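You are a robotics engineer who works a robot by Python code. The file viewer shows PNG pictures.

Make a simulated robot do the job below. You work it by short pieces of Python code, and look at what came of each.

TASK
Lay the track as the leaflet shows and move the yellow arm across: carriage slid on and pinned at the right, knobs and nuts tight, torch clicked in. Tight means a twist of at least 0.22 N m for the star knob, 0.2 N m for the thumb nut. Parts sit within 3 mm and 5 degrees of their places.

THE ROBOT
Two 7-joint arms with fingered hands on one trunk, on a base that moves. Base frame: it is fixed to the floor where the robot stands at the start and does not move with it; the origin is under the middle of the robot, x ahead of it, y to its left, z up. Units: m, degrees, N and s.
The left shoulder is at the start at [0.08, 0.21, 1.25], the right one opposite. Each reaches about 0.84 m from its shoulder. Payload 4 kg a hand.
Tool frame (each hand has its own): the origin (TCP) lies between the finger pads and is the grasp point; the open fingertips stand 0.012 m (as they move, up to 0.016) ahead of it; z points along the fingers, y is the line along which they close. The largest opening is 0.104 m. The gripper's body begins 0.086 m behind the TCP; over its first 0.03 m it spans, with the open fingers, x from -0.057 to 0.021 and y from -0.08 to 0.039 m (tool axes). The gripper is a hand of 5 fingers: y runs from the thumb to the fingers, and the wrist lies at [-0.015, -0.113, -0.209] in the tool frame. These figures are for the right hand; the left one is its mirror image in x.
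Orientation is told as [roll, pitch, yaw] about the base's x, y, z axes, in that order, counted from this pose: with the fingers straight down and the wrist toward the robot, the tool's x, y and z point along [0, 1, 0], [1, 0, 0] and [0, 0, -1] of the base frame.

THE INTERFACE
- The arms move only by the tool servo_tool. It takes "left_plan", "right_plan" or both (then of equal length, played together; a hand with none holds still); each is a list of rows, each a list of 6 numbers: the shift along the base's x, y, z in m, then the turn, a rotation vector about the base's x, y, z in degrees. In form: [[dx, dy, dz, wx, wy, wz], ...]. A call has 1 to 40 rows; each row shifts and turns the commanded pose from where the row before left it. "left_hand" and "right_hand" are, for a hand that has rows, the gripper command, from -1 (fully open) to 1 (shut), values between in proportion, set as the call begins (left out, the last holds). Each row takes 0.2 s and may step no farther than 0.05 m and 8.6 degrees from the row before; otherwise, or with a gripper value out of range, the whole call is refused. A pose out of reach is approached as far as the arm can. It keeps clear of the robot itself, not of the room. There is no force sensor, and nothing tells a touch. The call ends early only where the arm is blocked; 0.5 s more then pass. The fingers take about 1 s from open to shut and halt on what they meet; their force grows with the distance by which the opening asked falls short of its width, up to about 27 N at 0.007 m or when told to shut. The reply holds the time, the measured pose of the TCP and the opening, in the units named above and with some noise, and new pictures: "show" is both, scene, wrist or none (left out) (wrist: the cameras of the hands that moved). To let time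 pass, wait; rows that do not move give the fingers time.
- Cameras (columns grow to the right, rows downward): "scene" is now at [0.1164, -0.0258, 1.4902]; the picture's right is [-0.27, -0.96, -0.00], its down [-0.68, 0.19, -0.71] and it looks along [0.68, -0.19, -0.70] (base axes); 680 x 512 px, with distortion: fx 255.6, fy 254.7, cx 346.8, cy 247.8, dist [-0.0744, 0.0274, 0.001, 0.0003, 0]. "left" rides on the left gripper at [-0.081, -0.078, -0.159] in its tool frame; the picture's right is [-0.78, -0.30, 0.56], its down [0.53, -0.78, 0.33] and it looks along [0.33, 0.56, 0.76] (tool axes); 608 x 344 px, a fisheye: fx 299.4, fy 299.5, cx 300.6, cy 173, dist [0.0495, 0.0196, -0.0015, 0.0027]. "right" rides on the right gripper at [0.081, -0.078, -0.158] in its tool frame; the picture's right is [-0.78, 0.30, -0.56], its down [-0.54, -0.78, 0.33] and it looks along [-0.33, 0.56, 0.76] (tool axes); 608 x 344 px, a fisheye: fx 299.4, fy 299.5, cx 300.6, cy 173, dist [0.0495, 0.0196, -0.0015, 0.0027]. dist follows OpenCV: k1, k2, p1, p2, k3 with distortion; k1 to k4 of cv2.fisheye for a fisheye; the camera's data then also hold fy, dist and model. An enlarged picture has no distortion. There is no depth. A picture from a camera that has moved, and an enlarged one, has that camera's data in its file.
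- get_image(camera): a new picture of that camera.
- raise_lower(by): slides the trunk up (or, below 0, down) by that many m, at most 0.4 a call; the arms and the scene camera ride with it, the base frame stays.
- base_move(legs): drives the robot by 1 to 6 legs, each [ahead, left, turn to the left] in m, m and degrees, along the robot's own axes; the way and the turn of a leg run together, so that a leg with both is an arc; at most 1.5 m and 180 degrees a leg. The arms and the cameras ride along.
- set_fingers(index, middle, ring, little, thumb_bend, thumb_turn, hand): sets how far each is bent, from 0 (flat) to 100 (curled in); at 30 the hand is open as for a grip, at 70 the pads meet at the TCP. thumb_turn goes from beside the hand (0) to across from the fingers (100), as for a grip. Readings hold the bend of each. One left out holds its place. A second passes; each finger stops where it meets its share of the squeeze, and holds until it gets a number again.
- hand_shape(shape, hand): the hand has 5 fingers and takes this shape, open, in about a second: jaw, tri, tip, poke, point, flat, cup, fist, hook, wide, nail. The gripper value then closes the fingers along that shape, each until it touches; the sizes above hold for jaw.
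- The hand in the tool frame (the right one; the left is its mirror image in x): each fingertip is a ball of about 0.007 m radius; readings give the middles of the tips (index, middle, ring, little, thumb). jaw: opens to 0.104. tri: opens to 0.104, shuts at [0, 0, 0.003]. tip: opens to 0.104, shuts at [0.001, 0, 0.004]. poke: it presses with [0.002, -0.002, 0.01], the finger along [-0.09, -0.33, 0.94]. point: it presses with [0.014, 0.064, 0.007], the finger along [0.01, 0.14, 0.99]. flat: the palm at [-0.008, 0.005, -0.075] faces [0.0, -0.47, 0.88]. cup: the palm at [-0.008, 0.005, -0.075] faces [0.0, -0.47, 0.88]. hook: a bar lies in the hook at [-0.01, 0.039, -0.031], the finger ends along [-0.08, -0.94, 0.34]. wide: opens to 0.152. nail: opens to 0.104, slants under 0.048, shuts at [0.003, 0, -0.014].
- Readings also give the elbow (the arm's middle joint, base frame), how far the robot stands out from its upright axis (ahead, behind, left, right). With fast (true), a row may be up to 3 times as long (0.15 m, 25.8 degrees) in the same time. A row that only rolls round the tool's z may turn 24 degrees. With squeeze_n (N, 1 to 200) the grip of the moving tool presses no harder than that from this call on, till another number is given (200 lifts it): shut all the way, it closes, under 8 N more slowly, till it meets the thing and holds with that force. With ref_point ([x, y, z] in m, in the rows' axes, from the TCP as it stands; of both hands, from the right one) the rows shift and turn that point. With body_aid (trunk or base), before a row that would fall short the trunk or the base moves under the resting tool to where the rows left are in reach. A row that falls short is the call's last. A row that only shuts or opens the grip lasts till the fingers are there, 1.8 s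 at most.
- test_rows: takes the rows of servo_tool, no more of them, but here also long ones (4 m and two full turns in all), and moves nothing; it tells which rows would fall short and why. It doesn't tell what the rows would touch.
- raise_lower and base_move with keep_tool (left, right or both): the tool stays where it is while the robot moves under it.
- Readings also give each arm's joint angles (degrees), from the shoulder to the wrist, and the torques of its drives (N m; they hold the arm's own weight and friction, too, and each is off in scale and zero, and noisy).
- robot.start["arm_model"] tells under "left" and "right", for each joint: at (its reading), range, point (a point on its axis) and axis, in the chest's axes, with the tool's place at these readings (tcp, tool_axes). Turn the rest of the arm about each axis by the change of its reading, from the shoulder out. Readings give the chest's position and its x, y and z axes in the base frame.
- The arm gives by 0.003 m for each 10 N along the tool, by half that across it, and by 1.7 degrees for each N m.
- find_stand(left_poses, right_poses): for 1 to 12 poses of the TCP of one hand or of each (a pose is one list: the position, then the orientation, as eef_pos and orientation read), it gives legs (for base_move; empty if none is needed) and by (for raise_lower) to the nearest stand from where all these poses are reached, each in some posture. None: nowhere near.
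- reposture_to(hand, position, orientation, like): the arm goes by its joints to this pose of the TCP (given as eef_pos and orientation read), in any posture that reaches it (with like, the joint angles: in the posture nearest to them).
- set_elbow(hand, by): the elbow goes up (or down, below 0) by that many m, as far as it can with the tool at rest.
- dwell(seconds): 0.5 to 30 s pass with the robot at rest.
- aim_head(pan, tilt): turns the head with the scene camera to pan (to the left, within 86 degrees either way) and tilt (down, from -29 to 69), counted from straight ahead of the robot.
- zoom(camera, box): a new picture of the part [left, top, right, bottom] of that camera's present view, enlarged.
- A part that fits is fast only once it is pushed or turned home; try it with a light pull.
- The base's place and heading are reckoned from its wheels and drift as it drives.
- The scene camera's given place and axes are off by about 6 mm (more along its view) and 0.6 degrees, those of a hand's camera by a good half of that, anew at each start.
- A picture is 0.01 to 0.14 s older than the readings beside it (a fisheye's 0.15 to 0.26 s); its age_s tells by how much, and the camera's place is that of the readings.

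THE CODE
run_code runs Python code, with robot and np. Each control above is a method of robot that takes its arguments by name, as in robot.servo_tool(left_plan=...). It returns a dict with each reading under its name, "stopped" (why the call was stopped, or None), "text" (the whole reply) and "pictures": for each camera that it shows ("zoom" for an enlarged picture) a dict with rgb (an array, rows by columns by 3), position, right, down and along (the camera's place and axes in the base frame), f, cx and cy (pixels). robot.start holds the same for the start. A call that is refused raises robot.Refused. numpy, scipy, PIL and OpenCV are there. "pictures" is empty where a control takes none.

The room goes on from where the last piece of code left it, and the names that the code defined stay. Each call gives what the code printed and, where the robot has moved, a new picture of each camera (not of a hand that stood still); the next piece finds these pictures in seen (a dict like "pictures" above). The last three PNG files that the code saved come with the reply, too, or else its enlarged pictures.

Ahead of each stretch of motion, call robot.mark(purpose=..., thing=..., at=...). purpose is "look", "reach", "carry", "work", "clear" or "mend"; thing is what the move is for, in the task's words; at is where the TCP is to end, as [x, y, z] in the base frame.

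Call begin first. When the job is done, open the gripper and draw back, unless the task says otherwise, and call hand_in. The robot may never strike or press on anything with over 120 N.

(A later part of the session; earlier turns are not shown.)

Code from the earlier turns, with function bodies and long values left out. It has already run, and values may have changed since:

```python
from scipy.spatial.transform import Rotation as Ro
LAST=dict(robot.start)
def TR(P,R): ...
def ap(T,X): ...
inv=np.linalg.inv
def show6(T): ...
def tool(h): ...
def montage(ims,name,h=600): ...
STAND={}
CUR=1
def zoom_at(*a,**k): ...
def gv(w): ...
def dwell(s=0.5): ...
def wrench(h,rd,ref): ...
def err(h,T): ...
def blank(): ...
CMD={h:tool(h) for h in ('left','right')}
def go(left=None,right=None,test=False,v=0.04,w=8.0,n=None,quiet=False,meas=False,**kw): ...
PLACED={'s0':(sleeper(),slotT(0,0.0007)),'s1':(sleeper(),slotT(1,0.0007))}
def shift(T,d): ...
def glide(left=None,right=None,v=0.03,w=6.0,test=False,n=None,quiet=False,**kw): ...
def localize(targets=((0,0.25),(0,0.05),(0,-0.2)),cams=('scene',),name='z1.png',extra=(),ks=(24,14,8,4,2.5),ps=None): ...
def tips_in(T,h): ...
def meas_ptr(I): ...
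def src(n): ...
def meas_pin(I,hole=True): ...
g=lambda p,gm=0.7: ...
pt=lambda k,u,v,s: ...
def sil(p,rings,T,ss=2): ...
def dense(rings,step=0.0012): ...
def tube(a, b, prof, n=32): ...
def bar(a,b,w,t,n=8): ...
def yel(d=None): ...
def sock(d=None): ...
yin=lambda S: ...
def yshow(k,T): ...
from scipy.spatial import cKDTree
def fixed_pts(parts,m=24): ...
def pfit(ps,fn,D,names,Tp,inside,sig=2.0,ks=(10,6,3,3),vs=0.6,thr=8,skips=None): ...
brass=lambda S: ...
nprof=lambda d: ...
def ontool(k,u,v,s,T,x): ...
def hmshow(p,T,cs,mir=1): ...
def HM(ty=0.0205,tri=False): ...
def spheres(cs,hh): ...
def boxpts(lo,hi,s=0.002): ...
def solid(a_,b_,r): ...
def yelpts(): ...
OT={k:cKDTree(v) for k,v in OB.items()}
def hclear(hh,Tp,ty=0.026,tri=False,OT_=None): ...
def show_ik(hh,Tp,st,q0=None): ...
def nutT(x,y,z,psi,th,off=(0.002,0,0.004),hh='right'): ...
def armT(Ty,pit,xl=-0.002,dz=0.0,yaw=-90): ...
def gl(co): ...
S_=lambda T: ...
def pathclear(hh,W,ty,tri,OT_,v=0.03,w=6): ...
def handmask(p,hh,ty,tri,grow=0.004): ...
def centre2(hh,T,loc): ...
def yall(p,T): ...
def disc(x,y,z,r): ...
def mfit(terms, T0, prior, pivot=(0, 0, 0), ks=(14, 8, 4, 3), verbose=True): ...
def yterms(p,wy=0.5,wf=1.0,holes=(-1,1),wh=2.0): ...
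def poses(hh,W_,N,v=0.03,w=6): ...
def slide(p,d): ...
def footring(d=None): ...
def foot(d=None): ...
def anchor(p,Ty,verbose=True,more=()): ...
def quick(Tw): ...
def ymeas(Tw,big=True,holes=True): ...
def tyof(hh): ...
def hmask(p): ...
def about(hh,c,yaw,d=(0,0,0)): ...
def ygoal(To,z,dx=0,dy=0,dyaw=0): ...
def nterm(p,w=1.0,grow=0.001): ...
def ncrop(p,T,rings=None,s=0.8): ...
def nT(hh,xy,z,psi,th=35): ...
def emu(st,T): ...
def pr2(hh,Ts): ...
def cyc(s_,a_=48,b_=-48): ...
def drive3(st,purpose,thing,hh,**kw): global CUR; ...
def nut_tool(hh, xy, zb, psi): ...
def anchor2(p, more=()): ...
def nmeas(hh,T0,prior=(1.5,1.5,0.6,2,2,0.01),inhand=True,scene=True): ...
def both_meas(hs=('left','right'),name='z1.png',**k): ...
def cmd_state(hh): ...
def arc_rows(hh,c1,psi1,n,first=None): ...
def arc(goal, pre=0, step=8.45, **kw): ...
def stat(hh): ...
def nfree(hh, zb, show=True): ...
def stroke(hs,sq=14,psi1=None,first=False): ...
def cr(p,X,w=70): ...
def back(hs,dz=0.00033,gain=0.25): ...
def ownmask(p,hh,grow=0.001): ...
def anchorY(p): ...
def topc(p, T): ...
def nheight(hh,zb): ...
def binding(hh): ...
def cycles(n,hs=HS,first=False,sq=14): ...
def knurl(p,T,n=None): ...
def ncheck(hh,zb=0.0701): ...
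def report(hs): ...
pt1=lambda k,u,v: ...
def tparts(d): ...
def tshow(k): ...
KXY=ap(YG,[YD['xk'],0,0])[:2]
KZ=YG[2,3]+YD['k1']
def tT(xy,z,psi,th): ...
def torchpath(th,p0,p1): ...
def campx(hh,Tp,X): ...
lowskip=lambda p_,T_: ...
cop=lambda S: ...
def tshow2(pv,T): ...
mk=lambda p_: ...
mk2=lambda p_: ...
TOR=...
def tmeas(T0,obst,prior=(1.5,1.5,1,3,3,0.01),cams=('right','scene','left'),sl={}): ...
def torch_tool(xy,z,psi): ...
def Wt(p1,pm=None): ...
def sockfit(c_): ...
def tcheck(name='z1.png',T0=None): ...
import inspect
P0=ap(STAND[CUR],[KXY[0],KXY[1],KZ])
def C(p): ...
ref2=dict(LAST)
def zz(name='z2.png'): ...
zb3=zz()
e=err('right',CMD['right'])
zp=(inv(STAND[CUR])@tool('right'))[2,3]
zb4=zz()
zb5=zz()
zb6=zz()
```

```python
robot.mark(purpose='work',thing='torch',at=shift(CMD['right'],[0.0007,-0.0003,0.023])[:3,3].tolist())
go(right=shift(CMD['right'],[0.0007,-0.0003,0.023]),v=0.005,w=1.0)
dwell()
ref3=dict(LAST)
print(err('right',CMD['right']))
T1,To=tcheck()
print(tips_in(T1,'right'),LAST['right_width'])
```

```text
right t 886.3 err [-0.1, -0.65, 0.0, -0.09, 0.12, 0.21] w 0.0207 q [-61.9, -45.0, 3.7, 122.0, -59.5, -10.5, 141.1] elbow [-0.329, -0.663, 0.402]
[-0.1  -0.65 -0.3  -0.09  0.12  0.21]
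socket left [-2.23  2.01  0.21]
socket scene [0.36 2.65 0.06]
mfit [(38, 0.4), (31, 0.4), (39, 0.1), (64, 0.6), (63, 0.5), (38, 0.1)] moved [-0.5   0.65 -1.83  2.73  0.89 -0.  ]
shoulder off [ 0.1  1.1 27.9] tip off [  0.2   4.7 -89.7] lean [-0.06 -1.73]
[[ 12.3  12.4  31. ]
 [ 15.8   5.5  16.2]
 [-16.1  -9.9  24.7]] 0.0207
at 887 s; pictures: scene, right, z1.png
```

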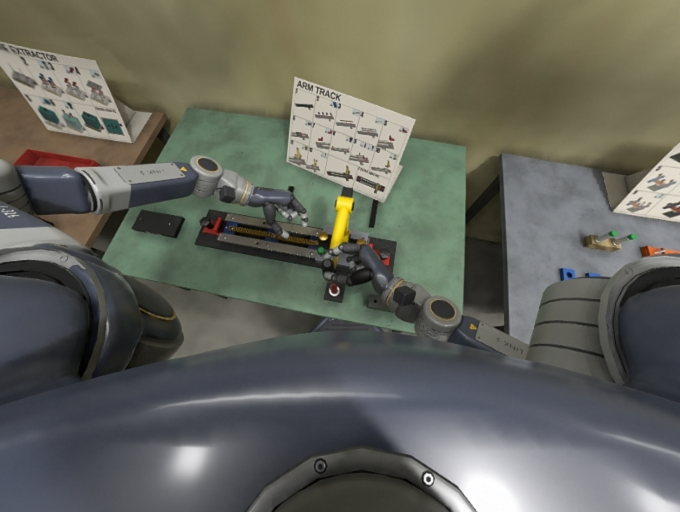

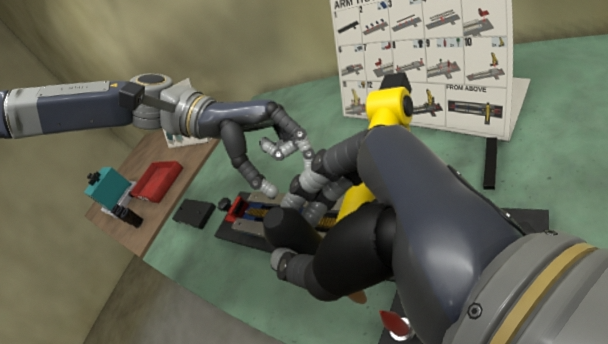

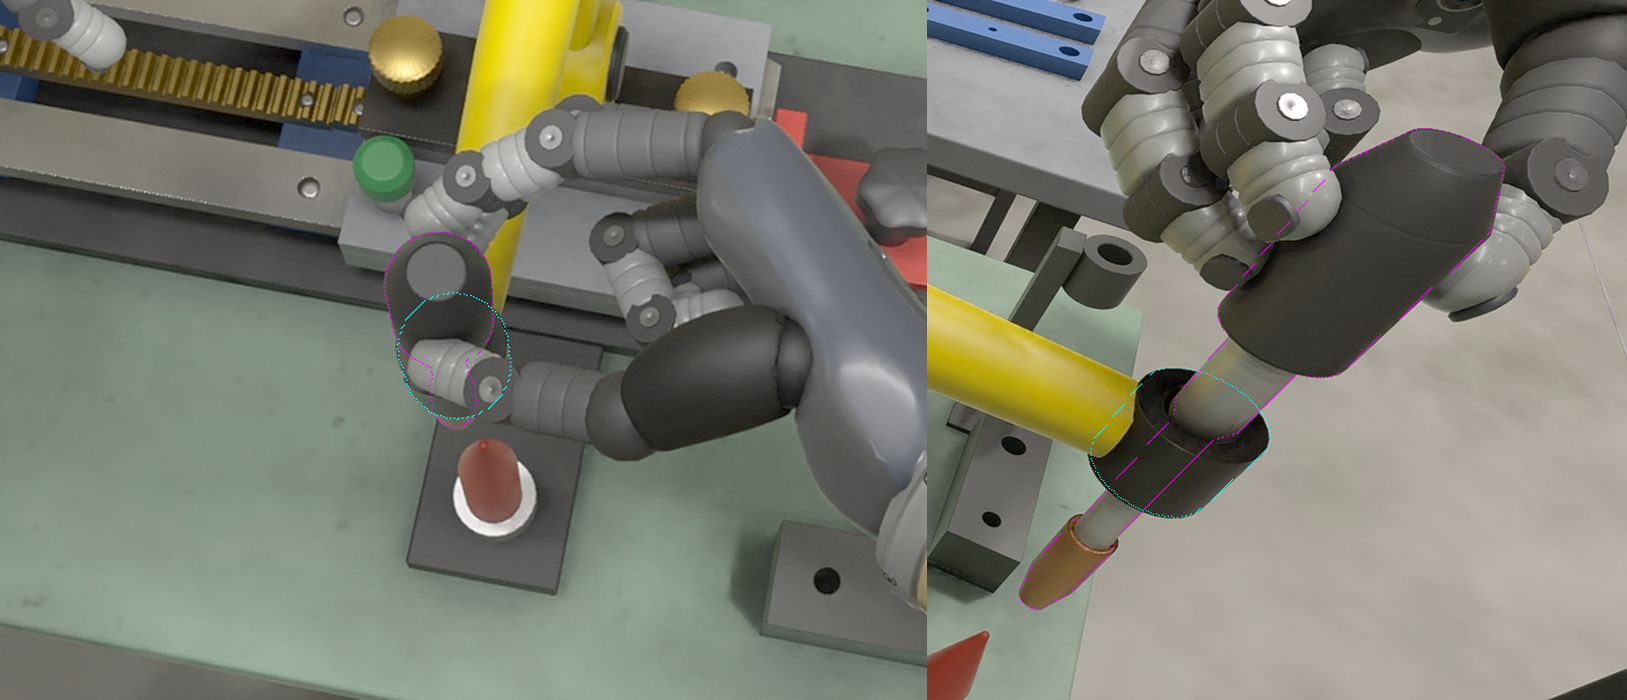

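```python
Rc=STAND[CUR][:3,:3]@Ro.from_rotvec(np.radians([-1.4,0.0,0])).as_matrix()@STAND[CUR][:3,:3].T
Cm=CMD['right'];Ag=TR(P0+Rc@(Cm[:3,3]-P0),Rc@Cm[:3,:3])
A1=shift(Ag,[0.0003,-0.0012,-0.004]);A2=shift(Ag,[0.0007,-0.0012,-0.024])
robot.mark(purpose='work',thing='torch',at=shift(Ag,[0.0007,-0.0012,-0.028])[:3,3].tolist())
go(right=[A1,A2],v=0.003,w=0.8)
dwell()
print(err('right',CMD['right']))
print('wrench',[x.round(2) for x in wrench('right',LAST,ref3)])
T1,To=tcheck()
print(tips_in(T1,'right'),LAST['right_width'])
zb7=zz();montage([zb6,zb7],'z2.png',600)
```

```text
right t 889.0 err [-0.96, -1.23, 0.43, -0.11, 0.12, 0.22] w 0.0207 q [-58.1, -43.5, 2.6, 117.9, -61.4, -7.3, 141.0] elbow [-0.343, -0.651, 0.394]
[-0.8  -1.39  0.43  0.1   0.05  0.01]
wrench [array([-2.27, -0.85, -3.58]), array([ 1.48, -0.94, -0.65])]
socket left [-2.11  1.79  0.2 ]
socket scene [-0.41  2.68  0.04]
mfit [(34, 0.5), (34, 1.5), (2, 1.6), (42, 0.5), (49, 0.5), (69, 0.5), (64, 0.5)] moved [-0.05  1.91 -2.52  2.62  1.56 -0.  ]
shoulder off [1.5 1.  3.8] tip off [   0.4    2.4 -113.8] lean [ 0.53 -0.68]
[[ 11.7  11.1  31.9]
 [ 15.5   3.1  17. ]
 [-16.6 -11.2  25.2]] 0.0207
at 890 s; pictures: scene, right, z1.png, z2.png
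```

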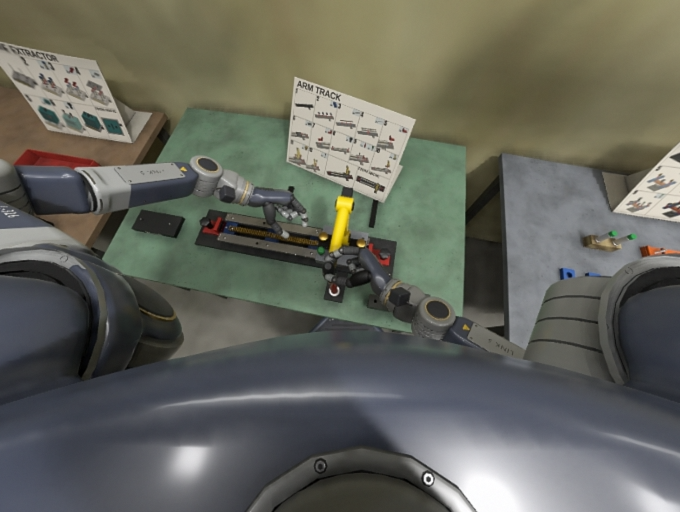

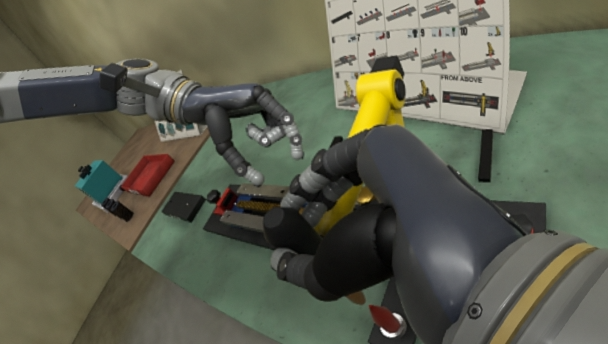

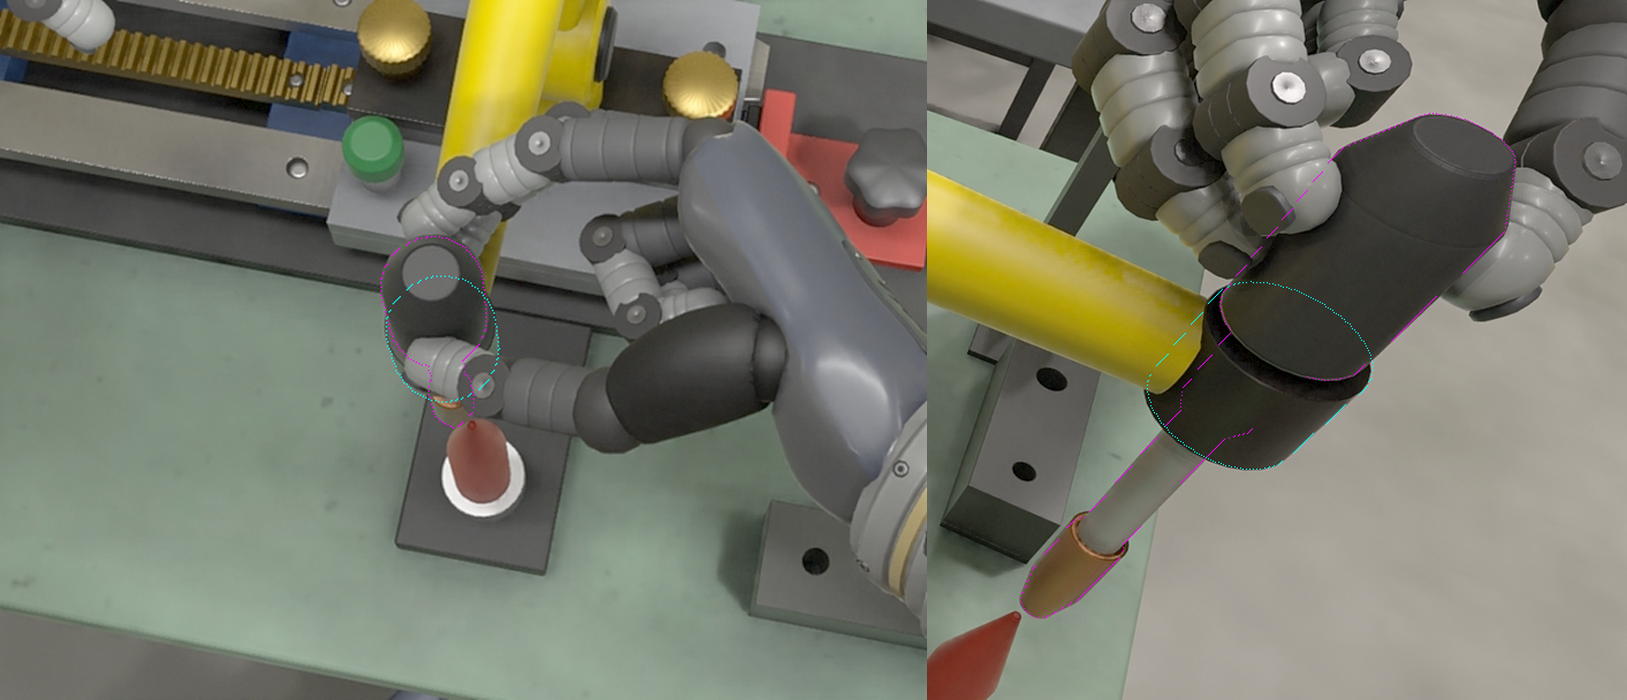

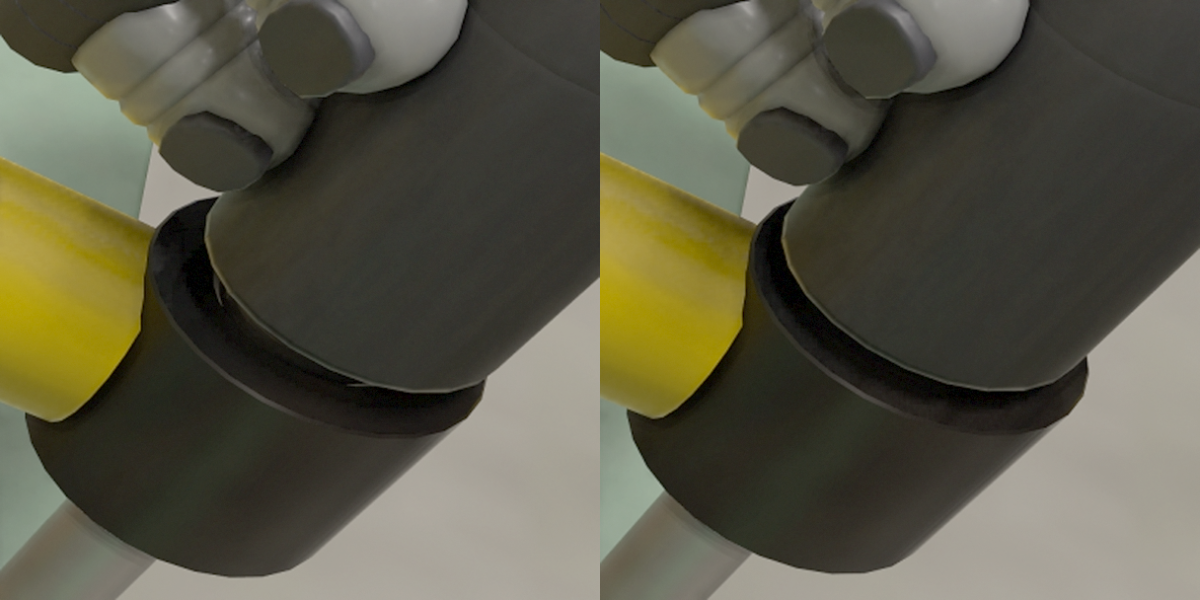

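```python
ref4=dict(LAST);zt=lambda:(inv(STAND[CUR])@tool('right'))[2,3]*1000
z_a=zt()
go(right=shift(CMD['right'],[0,0.0002,-0.004]),v=0.001,w=1.0);dwell()
print(zt()-z_a,'wrench',[x.round(2) for x in wrench('right',LAST,ref4)]);sockfit('left');zb8=zz()
go(right=shift(CMD['right'],[-0.0005,0.0003,-0.0045]),v=0.001,w=1.0);dwell()
print(zt()-z_a,'wrench',[x.round(2) for x in wrench('right',LAST,ref4)]);sockfit('left');zb9=zz()
print(err('right',CMD['right']))
montage([zb7,zb8,zb9],'z2.png',600)
```

```text
right t 891.0 err [0.04, -0.35, 1.23, 0.22, -0.04, 0.01] w 0.0207 q [-56.4, -43.3, 2.0, 117.2, -62.1, -6.2, 141.0] elbow [-0.35, -0.65, 0.396]
-3.200049770055273 wrench [array([2.12, 0.1 , 5.31]), array([-0.73,  0.49,  0.48])]
socket left [-2.01  1.73  0.15]
right t 892.9 err [0.11, -2.17, 3.33, 0.33, -0.12, 0.21] w 0.0199 q [-54.3, -43.2, 1.4, 116.6, -63.1, -4.4, 141.0] elbow [-0.357, -0.645, 0.395]
-5.600016484095477 wrench [array([ 0.35, -1.68, 10.12]), array([-0.53,  0.29,  0.31])]
socket left [-0.98  0.4   0.31]
[ 0.11 -2.17  3.33  0.33 -0.12  0.21]
at 893 s; pictures: scene, right, z2.png
```

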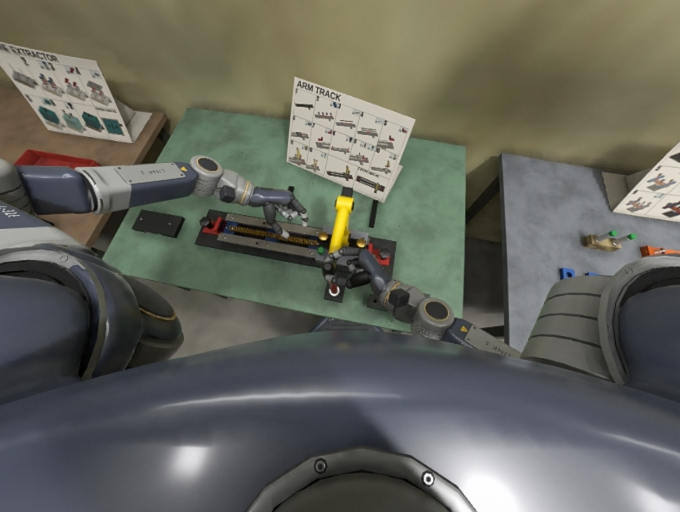

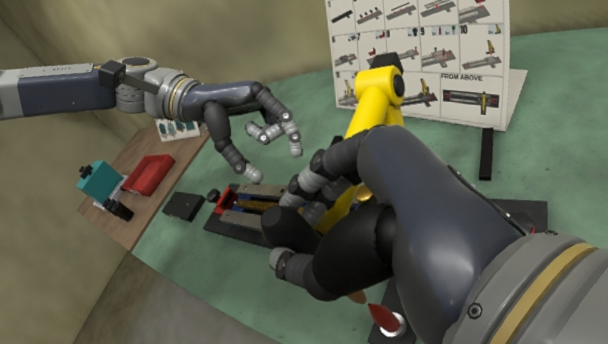

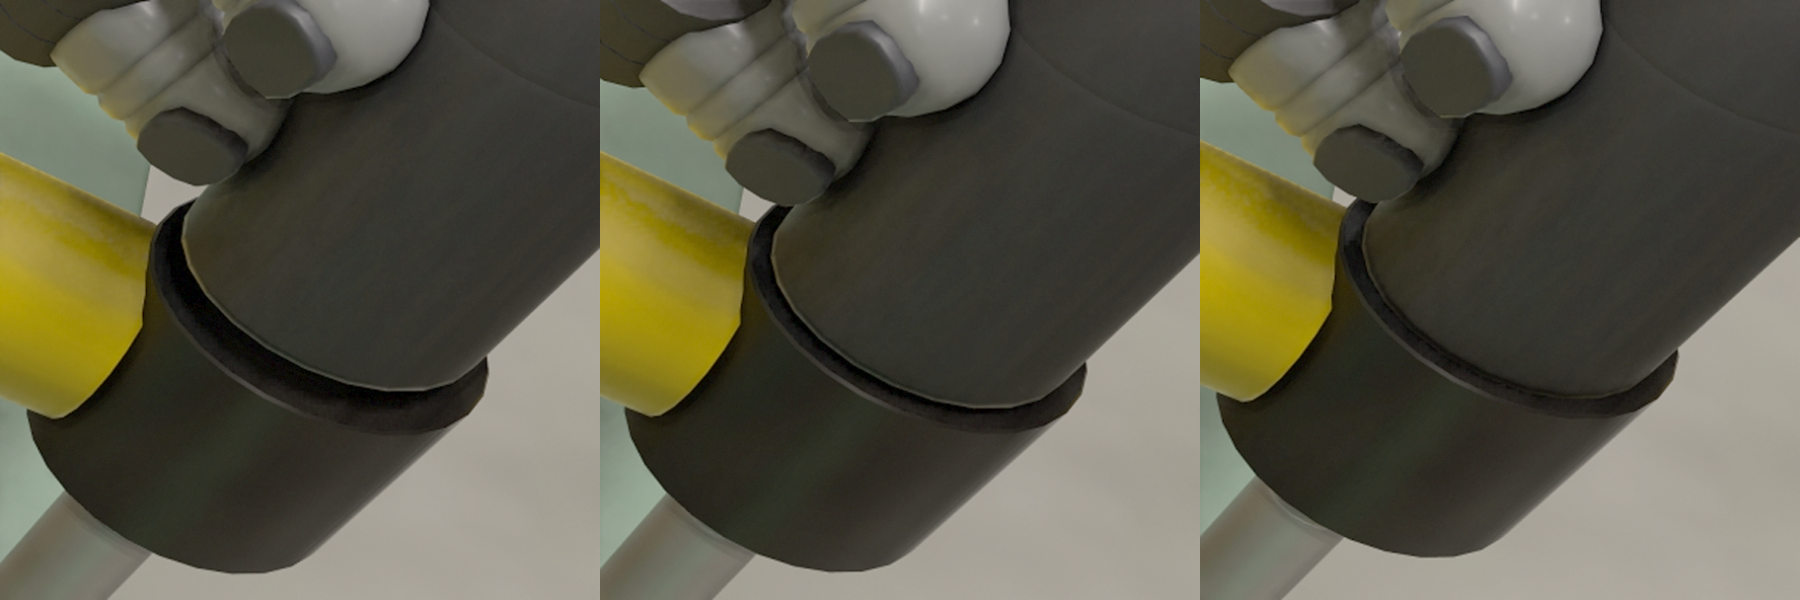

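```python
go(right=shift(CMD['right'],[-0.0003,0.001,-0.0022]),v=0.001,w=1.0);dwell()
print(zt()-z_a,'wrench',[x.round(2) for x in wrench('right',LAST,ref4)]);sockfit('left');zb10=zz()
e=err('right',CMD['right']);print(e)
T1,To=tcheck()
print(tips_in(T1,'right'),LAST['right_width'])
montage([zb9,zb10],'z2.png',600)
```

```text
right t 894.4 err [2.11, -1.64, 6.43, 0.43, -0.11, 0.21] w 0.0216 q [-53.6, -43.0, 1.1, 116.4, -63.3, -4.0, 140.9] elbow [-0.356, -0.643, 0.393]
-4.700103038039799 wrench [array([ 0.91, -3.22, 14.14]), array([-0.53,  0.27,  0.41])]
socket left [-1.11  0.63  0.1 ]
[ 2.05 -1.76  6.43  0.44 -0.2   0.21]
socket left [-1.11  0.67  0.12]
socket scene [-0.4   2.81  0.05]
mfit [(34, 0.5), (31, 1.4), (3, 3.7), (47, 0.8), (34, 1.0), (63, 0.5), (71, 0.5)] moved [-2.46 -0.27 -0.93  2.38  1.    0.  ]
shoulder off [0.8 0.9 0.7] tip off [   1.1    2.1 -116.9] lean [-0.16 -0.59]
[[ 15.   11.9  30.6]
 [ 17.9   5.2  15.2]
 [-14.7  -9.9  24.6]] 0.0216
at 895 s; pictures: scene, z1.png, z2.png
```

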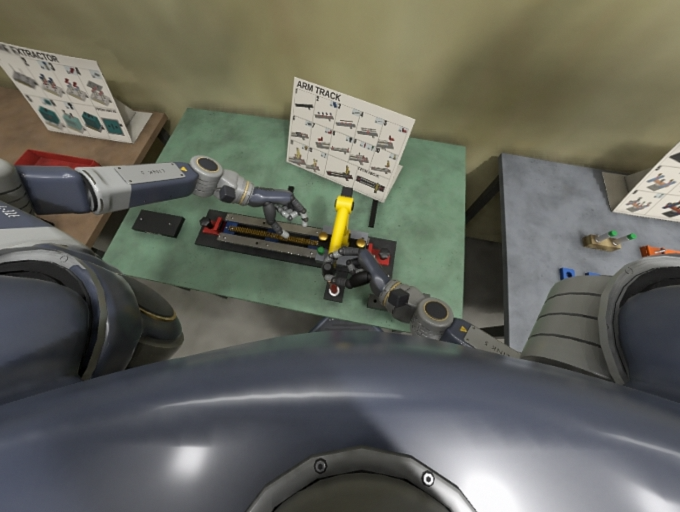

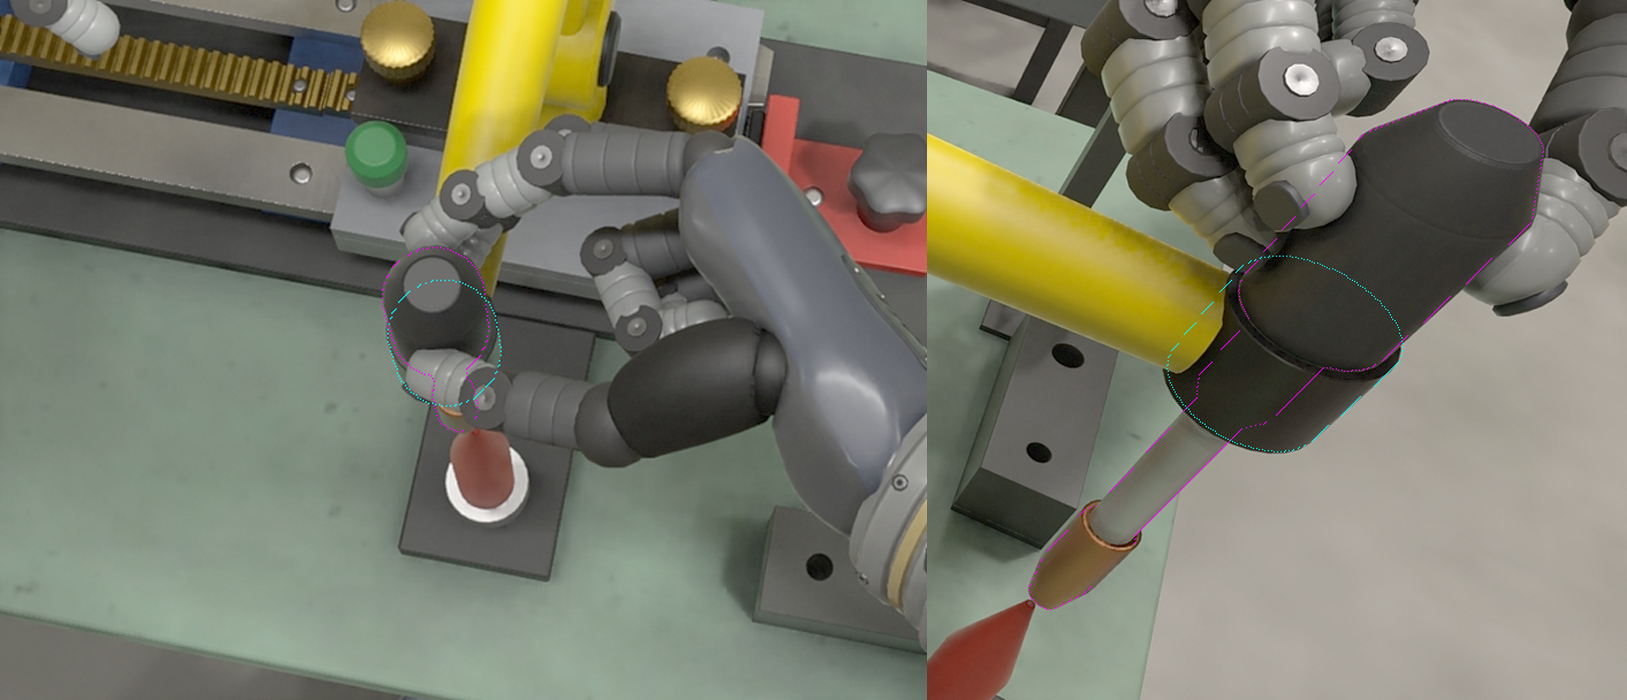

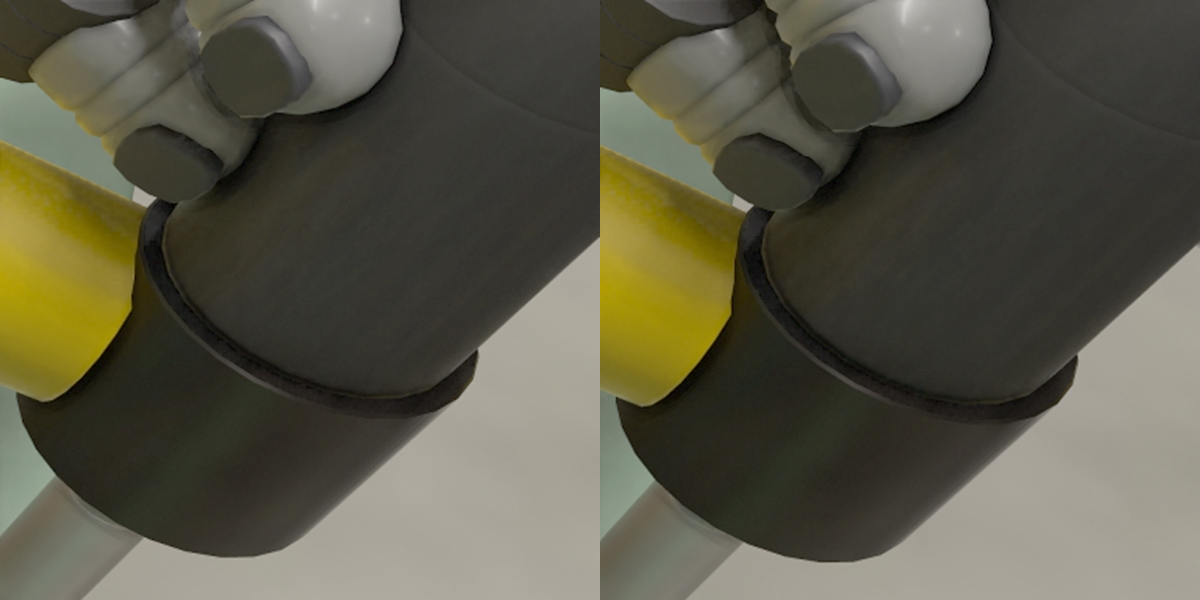

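```python
e=err('right',CMD['right']);zp=zt()
go(right=shift(CMD['right'],[0.0015,-0.0012,e[2]/1000+0.0024]),v=0.002,w=1.0);dwell()
print('rise',zt()-zp,'wrench',[x.round(2) for x in wrench('right',LAST,ref4)]);sockfit('left');zb11=zz()
print(err('right',CMD['right']))
montage([zb10,zb11],'z2.png',700)
```

```text
right t 896.2 err [-1.07, -0.48, -1.9, -0.12, 0.22, 0.32] w 0.0216 q [-57.2, -43.4, 2.3, 117.3, -61.3, -6.6, 140.4] elbow [-0.346, -0.649, 0.394]
rise 0.700068410067729 wrench [array([-1.62, -1.01,  1.95]), array([-1.05,  0.62,  0.47])]
socket left [-1.19  1.21  0.2 ]
[-0.97 -0.45 -1.7  -0.12  0.22  0.22]
at 897 s; pictures: scene, z2.png
```

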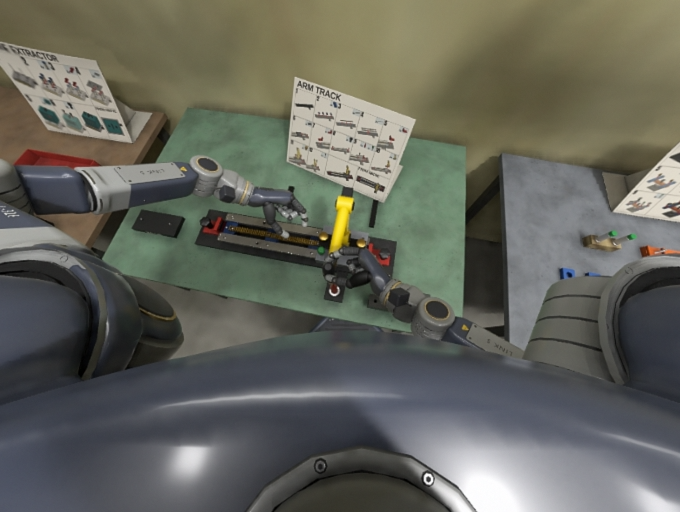

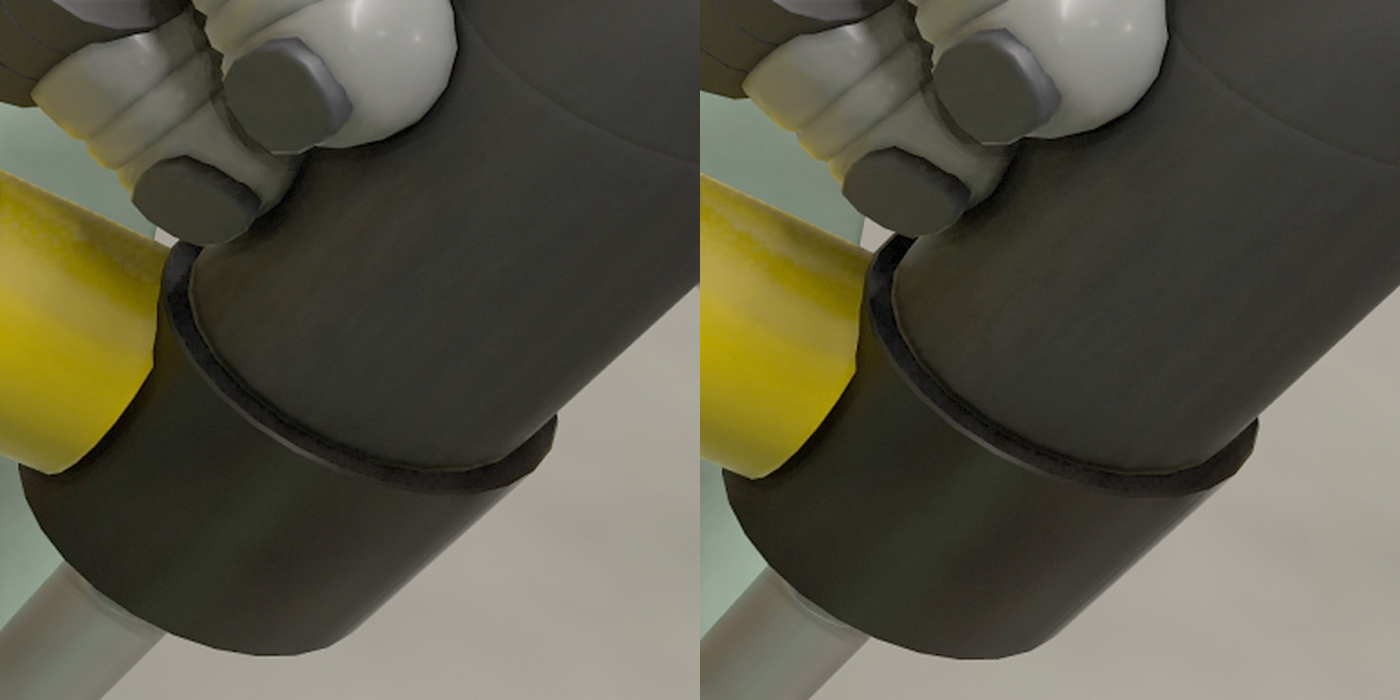

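```python
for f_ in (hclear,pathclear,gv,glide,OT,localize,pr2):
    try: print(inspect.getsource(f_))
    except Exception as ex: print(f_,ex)
print(show6(inv(STAND[CUR])@tool('right')),show6(inv(STAND[CUR])@tool('left')))
print(list(PLACED.keys()) if isinstance(PLACED,dict) else PLACED)
blank()
```

```text
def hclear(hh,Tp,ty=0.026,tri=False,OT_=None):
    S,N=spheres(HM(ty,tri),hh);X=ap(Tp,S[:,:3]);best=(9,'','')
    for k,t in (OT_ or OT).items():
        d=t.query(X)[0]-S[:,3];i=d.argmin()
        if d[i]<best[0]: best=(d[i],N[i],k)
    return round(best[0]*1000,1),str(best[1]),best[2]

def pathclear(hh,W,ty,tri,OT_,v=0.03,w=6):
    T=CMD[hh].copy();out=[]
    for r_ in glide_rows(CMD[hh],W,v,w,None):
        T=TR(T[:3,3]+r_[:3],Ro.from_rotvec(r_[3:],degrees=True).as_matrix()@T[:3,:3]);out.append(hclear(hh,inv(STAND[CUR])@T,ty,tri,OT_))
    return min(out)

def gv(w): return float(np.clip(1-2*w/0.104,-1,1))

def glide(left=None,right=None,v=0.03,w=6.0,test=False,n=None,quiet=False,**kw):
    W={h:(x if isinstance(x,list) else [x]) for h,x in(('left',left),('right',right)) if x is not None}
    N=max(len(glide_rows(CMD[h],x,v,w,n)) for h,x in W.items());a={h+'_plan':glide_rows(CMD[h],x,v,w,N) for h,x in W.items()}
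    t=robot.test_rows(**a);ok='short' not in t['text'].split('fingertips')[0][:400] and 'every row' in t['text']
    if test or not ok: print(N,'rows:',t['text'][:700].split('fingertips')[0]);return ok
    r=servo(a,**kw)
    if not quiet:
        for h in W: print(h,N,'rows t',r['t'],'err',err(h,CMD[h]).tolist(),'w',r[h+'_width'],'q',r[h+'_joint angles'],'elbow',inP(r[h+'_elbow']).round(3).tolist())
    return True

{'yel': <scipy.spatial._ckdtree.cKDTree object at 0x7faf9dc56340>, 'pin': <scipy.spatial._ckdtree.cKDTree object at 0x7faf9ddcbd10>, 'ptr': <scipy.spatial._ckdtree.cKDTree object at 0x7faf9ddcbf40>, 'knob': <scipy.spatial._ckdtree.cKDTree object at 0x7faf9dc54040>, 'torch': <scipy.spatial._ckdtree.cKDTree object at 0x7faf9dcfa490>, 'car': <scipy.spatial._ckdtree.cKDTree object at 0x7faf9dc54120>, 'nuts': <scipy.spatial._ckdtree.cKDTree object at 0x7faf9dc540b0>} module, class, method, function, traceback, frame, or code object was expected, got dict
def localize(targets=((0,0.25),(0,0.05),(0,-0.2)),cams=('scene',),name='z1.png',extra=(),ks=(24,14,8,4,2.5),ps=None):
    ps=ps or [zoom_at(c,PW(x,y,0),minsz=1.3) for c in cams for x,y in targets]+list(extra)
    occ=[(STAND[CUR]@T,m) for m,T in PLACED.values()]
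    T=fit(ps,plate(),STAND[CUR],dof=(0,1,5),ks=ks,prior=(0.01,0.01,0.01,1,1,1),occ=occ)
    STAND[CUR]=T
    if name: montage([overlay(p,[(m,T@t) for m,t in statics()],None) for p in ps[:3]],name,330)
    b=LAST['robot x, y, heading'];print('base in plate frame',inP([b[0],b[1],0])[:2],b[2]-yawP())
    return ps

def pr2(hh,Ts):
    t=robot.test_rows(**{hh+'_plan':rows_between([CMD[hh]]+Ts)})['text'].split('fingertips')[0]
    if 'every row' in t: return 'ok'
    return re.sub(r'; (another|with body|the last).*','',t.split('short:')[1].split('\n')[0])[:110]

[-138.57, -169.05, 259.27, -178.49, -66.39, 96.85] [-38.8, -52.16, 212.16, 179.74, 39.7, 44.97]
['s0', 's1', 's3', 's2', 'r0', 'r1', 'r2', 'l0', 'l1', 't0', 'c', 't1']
at 897 s; pictures: z0.png
```

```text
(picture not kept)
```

```python
Xt=np.array([[r_*np.cos(a_),r_*np.sin(a_),z_] for z_ in np.arange(-0.1176,0.0443,0.002) for r_ in [np.interp(z_,[t_[1] for t_ in TOR],[t_[0] for t_ in TOR])] for a_ in np.linspace(0,2*np.pi,36)])+[*KXY,KZ]
OT2=dict(OT,torch=cKDTree(Xt))
T_=inv(STAND[CUR])@tool('right');zax=T_[:3,2];print(zax)
for d_ in ([0,0,0],[0,-0.01,0.003],[0.002,-0.02,0.008],[0.003,-0.04,0.016],[0.0,-0.07,0.04],[-0.02,-0.10,0.08]):
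    Tq=TR(T_[:3,3]+d_,T_[:3,:3])
    print(d_,[(w_,hclear('right',Tq,w_/2+0.007,True,{'t':OT2['torch']}),hclear('right',Tq,w_/2+0.007,True,{'y':OT['yel']})) for w_ in (0.04,0.05)])
print(LAST['right_fingertips'],LAST['right_width'],LAST['left_fingertips'],LAST['left_width'])
blank()
```

```text
[-0.1354  0.9063 -0.4003]
[0, 0, 0] [(0.04, (np.float64(2.8), 'ttip', 't'), (np.float64(7.7), 'tip', 'y')), (0.05, (np.float64(7.7), 'ttip', 't'), (np.float64(7.5), 'tip', 'y'))]
[0, -0.01, 0.003] [(0.04, (np.float64(4.8), 'ttip', 't'), (np.float64(10.7), 'tip', 'y')), (0.05, (np.float64(9.7), 'ttip', 't'), (np.float64(10.2), 'tip', 'y'))]
[0.002, -0.02, 0.008] [(0.04, (np.float64(8.4), 'ttip', 't'), (np.float64(18.3), 'tip', 'y')), (0.05, (np.float64(12.7), 'ttip', 't'), (np.float64(17.6), 'tip', 'y'))]
[0.003, -0.04, 0.016] [(0.04, (np.float64(24.0), 'tip', 't'), (np.float64(35.8), 'tip', 'y')), (0.05, (np.float64(27.1), 'tip', 't'), (np.float64(35.0), 'tip', 'y'))]
[0.0, -0.07, 0.04] [(0.04, (np.float64(54.4), 'tip', 't'), (np.float64(71.0), 'tip', 'y')), (0.05, (np.float64(55.7), 'tip', 't'), (np.float64(72.0), 'tip', 'y'))]
[-0.02, -0.1, 0.08] [(0.04, (np.float64(94.6), 'tip', 't'), (np.float64(117.1), 'tip', 'y')), (0.05, (np.float64(94.4), 'tip', 't'), (np.float64(117.0), 'tip', 'y'))]
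[[0.0084, 0.0161, 0.0032], [-0.0086, 0.0153, 0.0028], [-0.0247, -0.0035, -0.0649], [-0.0372, -0.0044, -0.0712], [-0.0005, -0.021, 0.0029]] 0.0216 [[-0.0008, 0.0267, 0.0035], [0.0088, -0.0039, -0.0482], [0.0245, -0.0064, -0.0552], [0.036, -0.008, -0.0624], [0.0004, -0.0271, 0.0024]] 0.0414
at 897 s; pictures: z0.png
```

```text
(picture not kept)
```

```python
Tn=tool('right')
W=[shift(Tn,[0.003,-0.022,0.009]),shift(Tn,[0.003,-0.05,0.024]),shift(Tn,[-0.01,-0.12,0.085])]
print(pr2('right',W))
robot.mark(purpose='clear',thing='torch',at=W[-1][:3,3].tolist())
if pr2('right',W)=='ok':
    go(right=shift(CMD['right'],[-0.0003,-0.0003,-0.001]),n=3,right_hand=gv(0.05))
    dwell();print(LAST['right_width'],err('right',CMD['right']))
    if LAST['right_width']>0.044: glide(right=W,v=0.015)
    dwell()
zb12=zz();montage([zb11,zb12],'z2.png',700)
```

```text
ok
right t 898.6 err [0.6, -0.77, 0.9, 0.01, 0.04, 0.11] w 0.0502 q [-56.6, -43.4, 2.2, 117.3, -61.5, -6.3, 140.5] elbow [-0.349, -0.647, 0.394]
0.0502 [ 0.63 -0.87  0.8  -0.01  0.14  0.11]
right 13 rows t 902.2 err [-0.81, -0.11, -0.4, -0.08, -0.11, 0.3] w 0.0502 q [-17.1, -66.5, 20.6, 134.9, -78.1, 44.6, 157.5] elbow [-0.515, -0.568, 0.497]
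at 903 s; pictures: scene, right, z2.png
```

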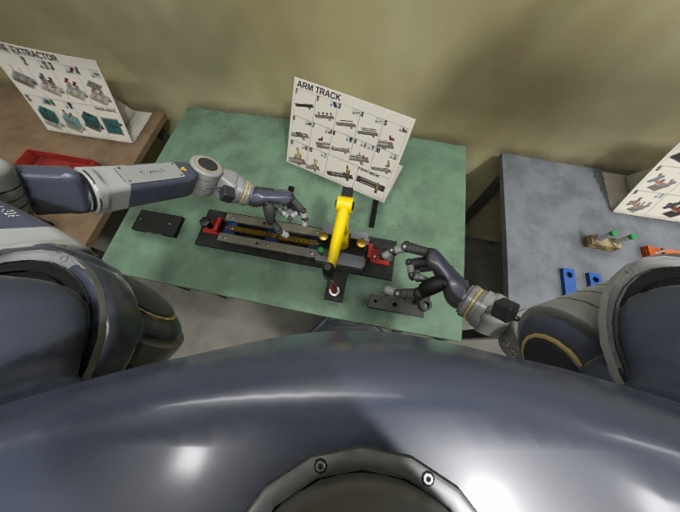

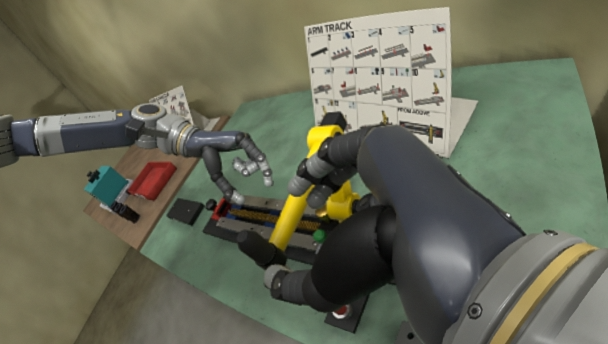

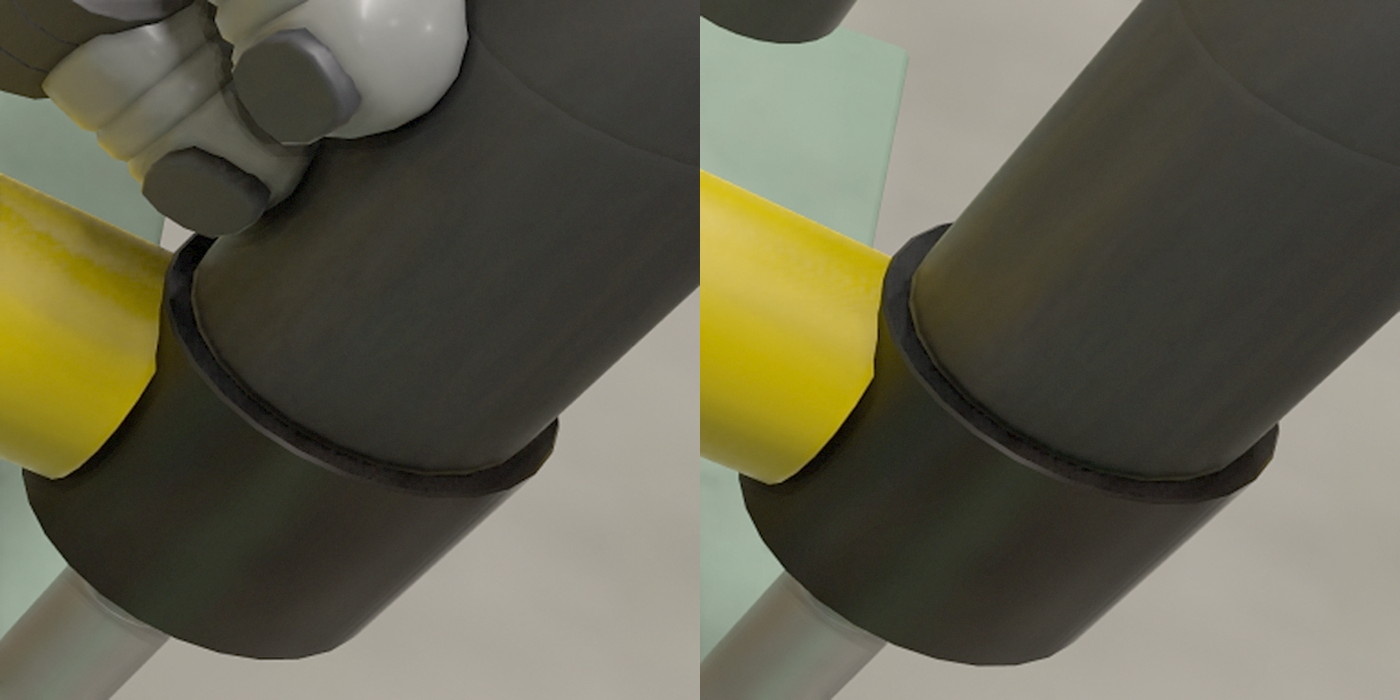

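```python
pl_=robot.get_image(camera='left')['pictures']['left']['rgb']
q1=zoom_at('left',ap(STAND[CUR],[[KXY[0],KXY[1],0.14],[KXY[0],KXY[1],0.0]]),minsz=1.0)
q2=zoom_at('scene',ap(STAND[CUR],[[0.06,-0.07,0.1],[-0.18,-0.33,0.0],[-0.14,-0.17,0.28]]))
montage([pl_,g(q1,0.8)],'z1.png',600)
montage([g(q2,0.8)],'z2.png',900)
r_=robot.zoom(camera='scene',box=[270,72,430,205]);from PIL import Image
Image.fromarray(r_['pictures']['zoom']['rgb']).resize((1360,1130),Image.LANCZOS).save('z3.png')
```

```text
at 903 s; pictures: z1.png, z2.png, z3.png
```

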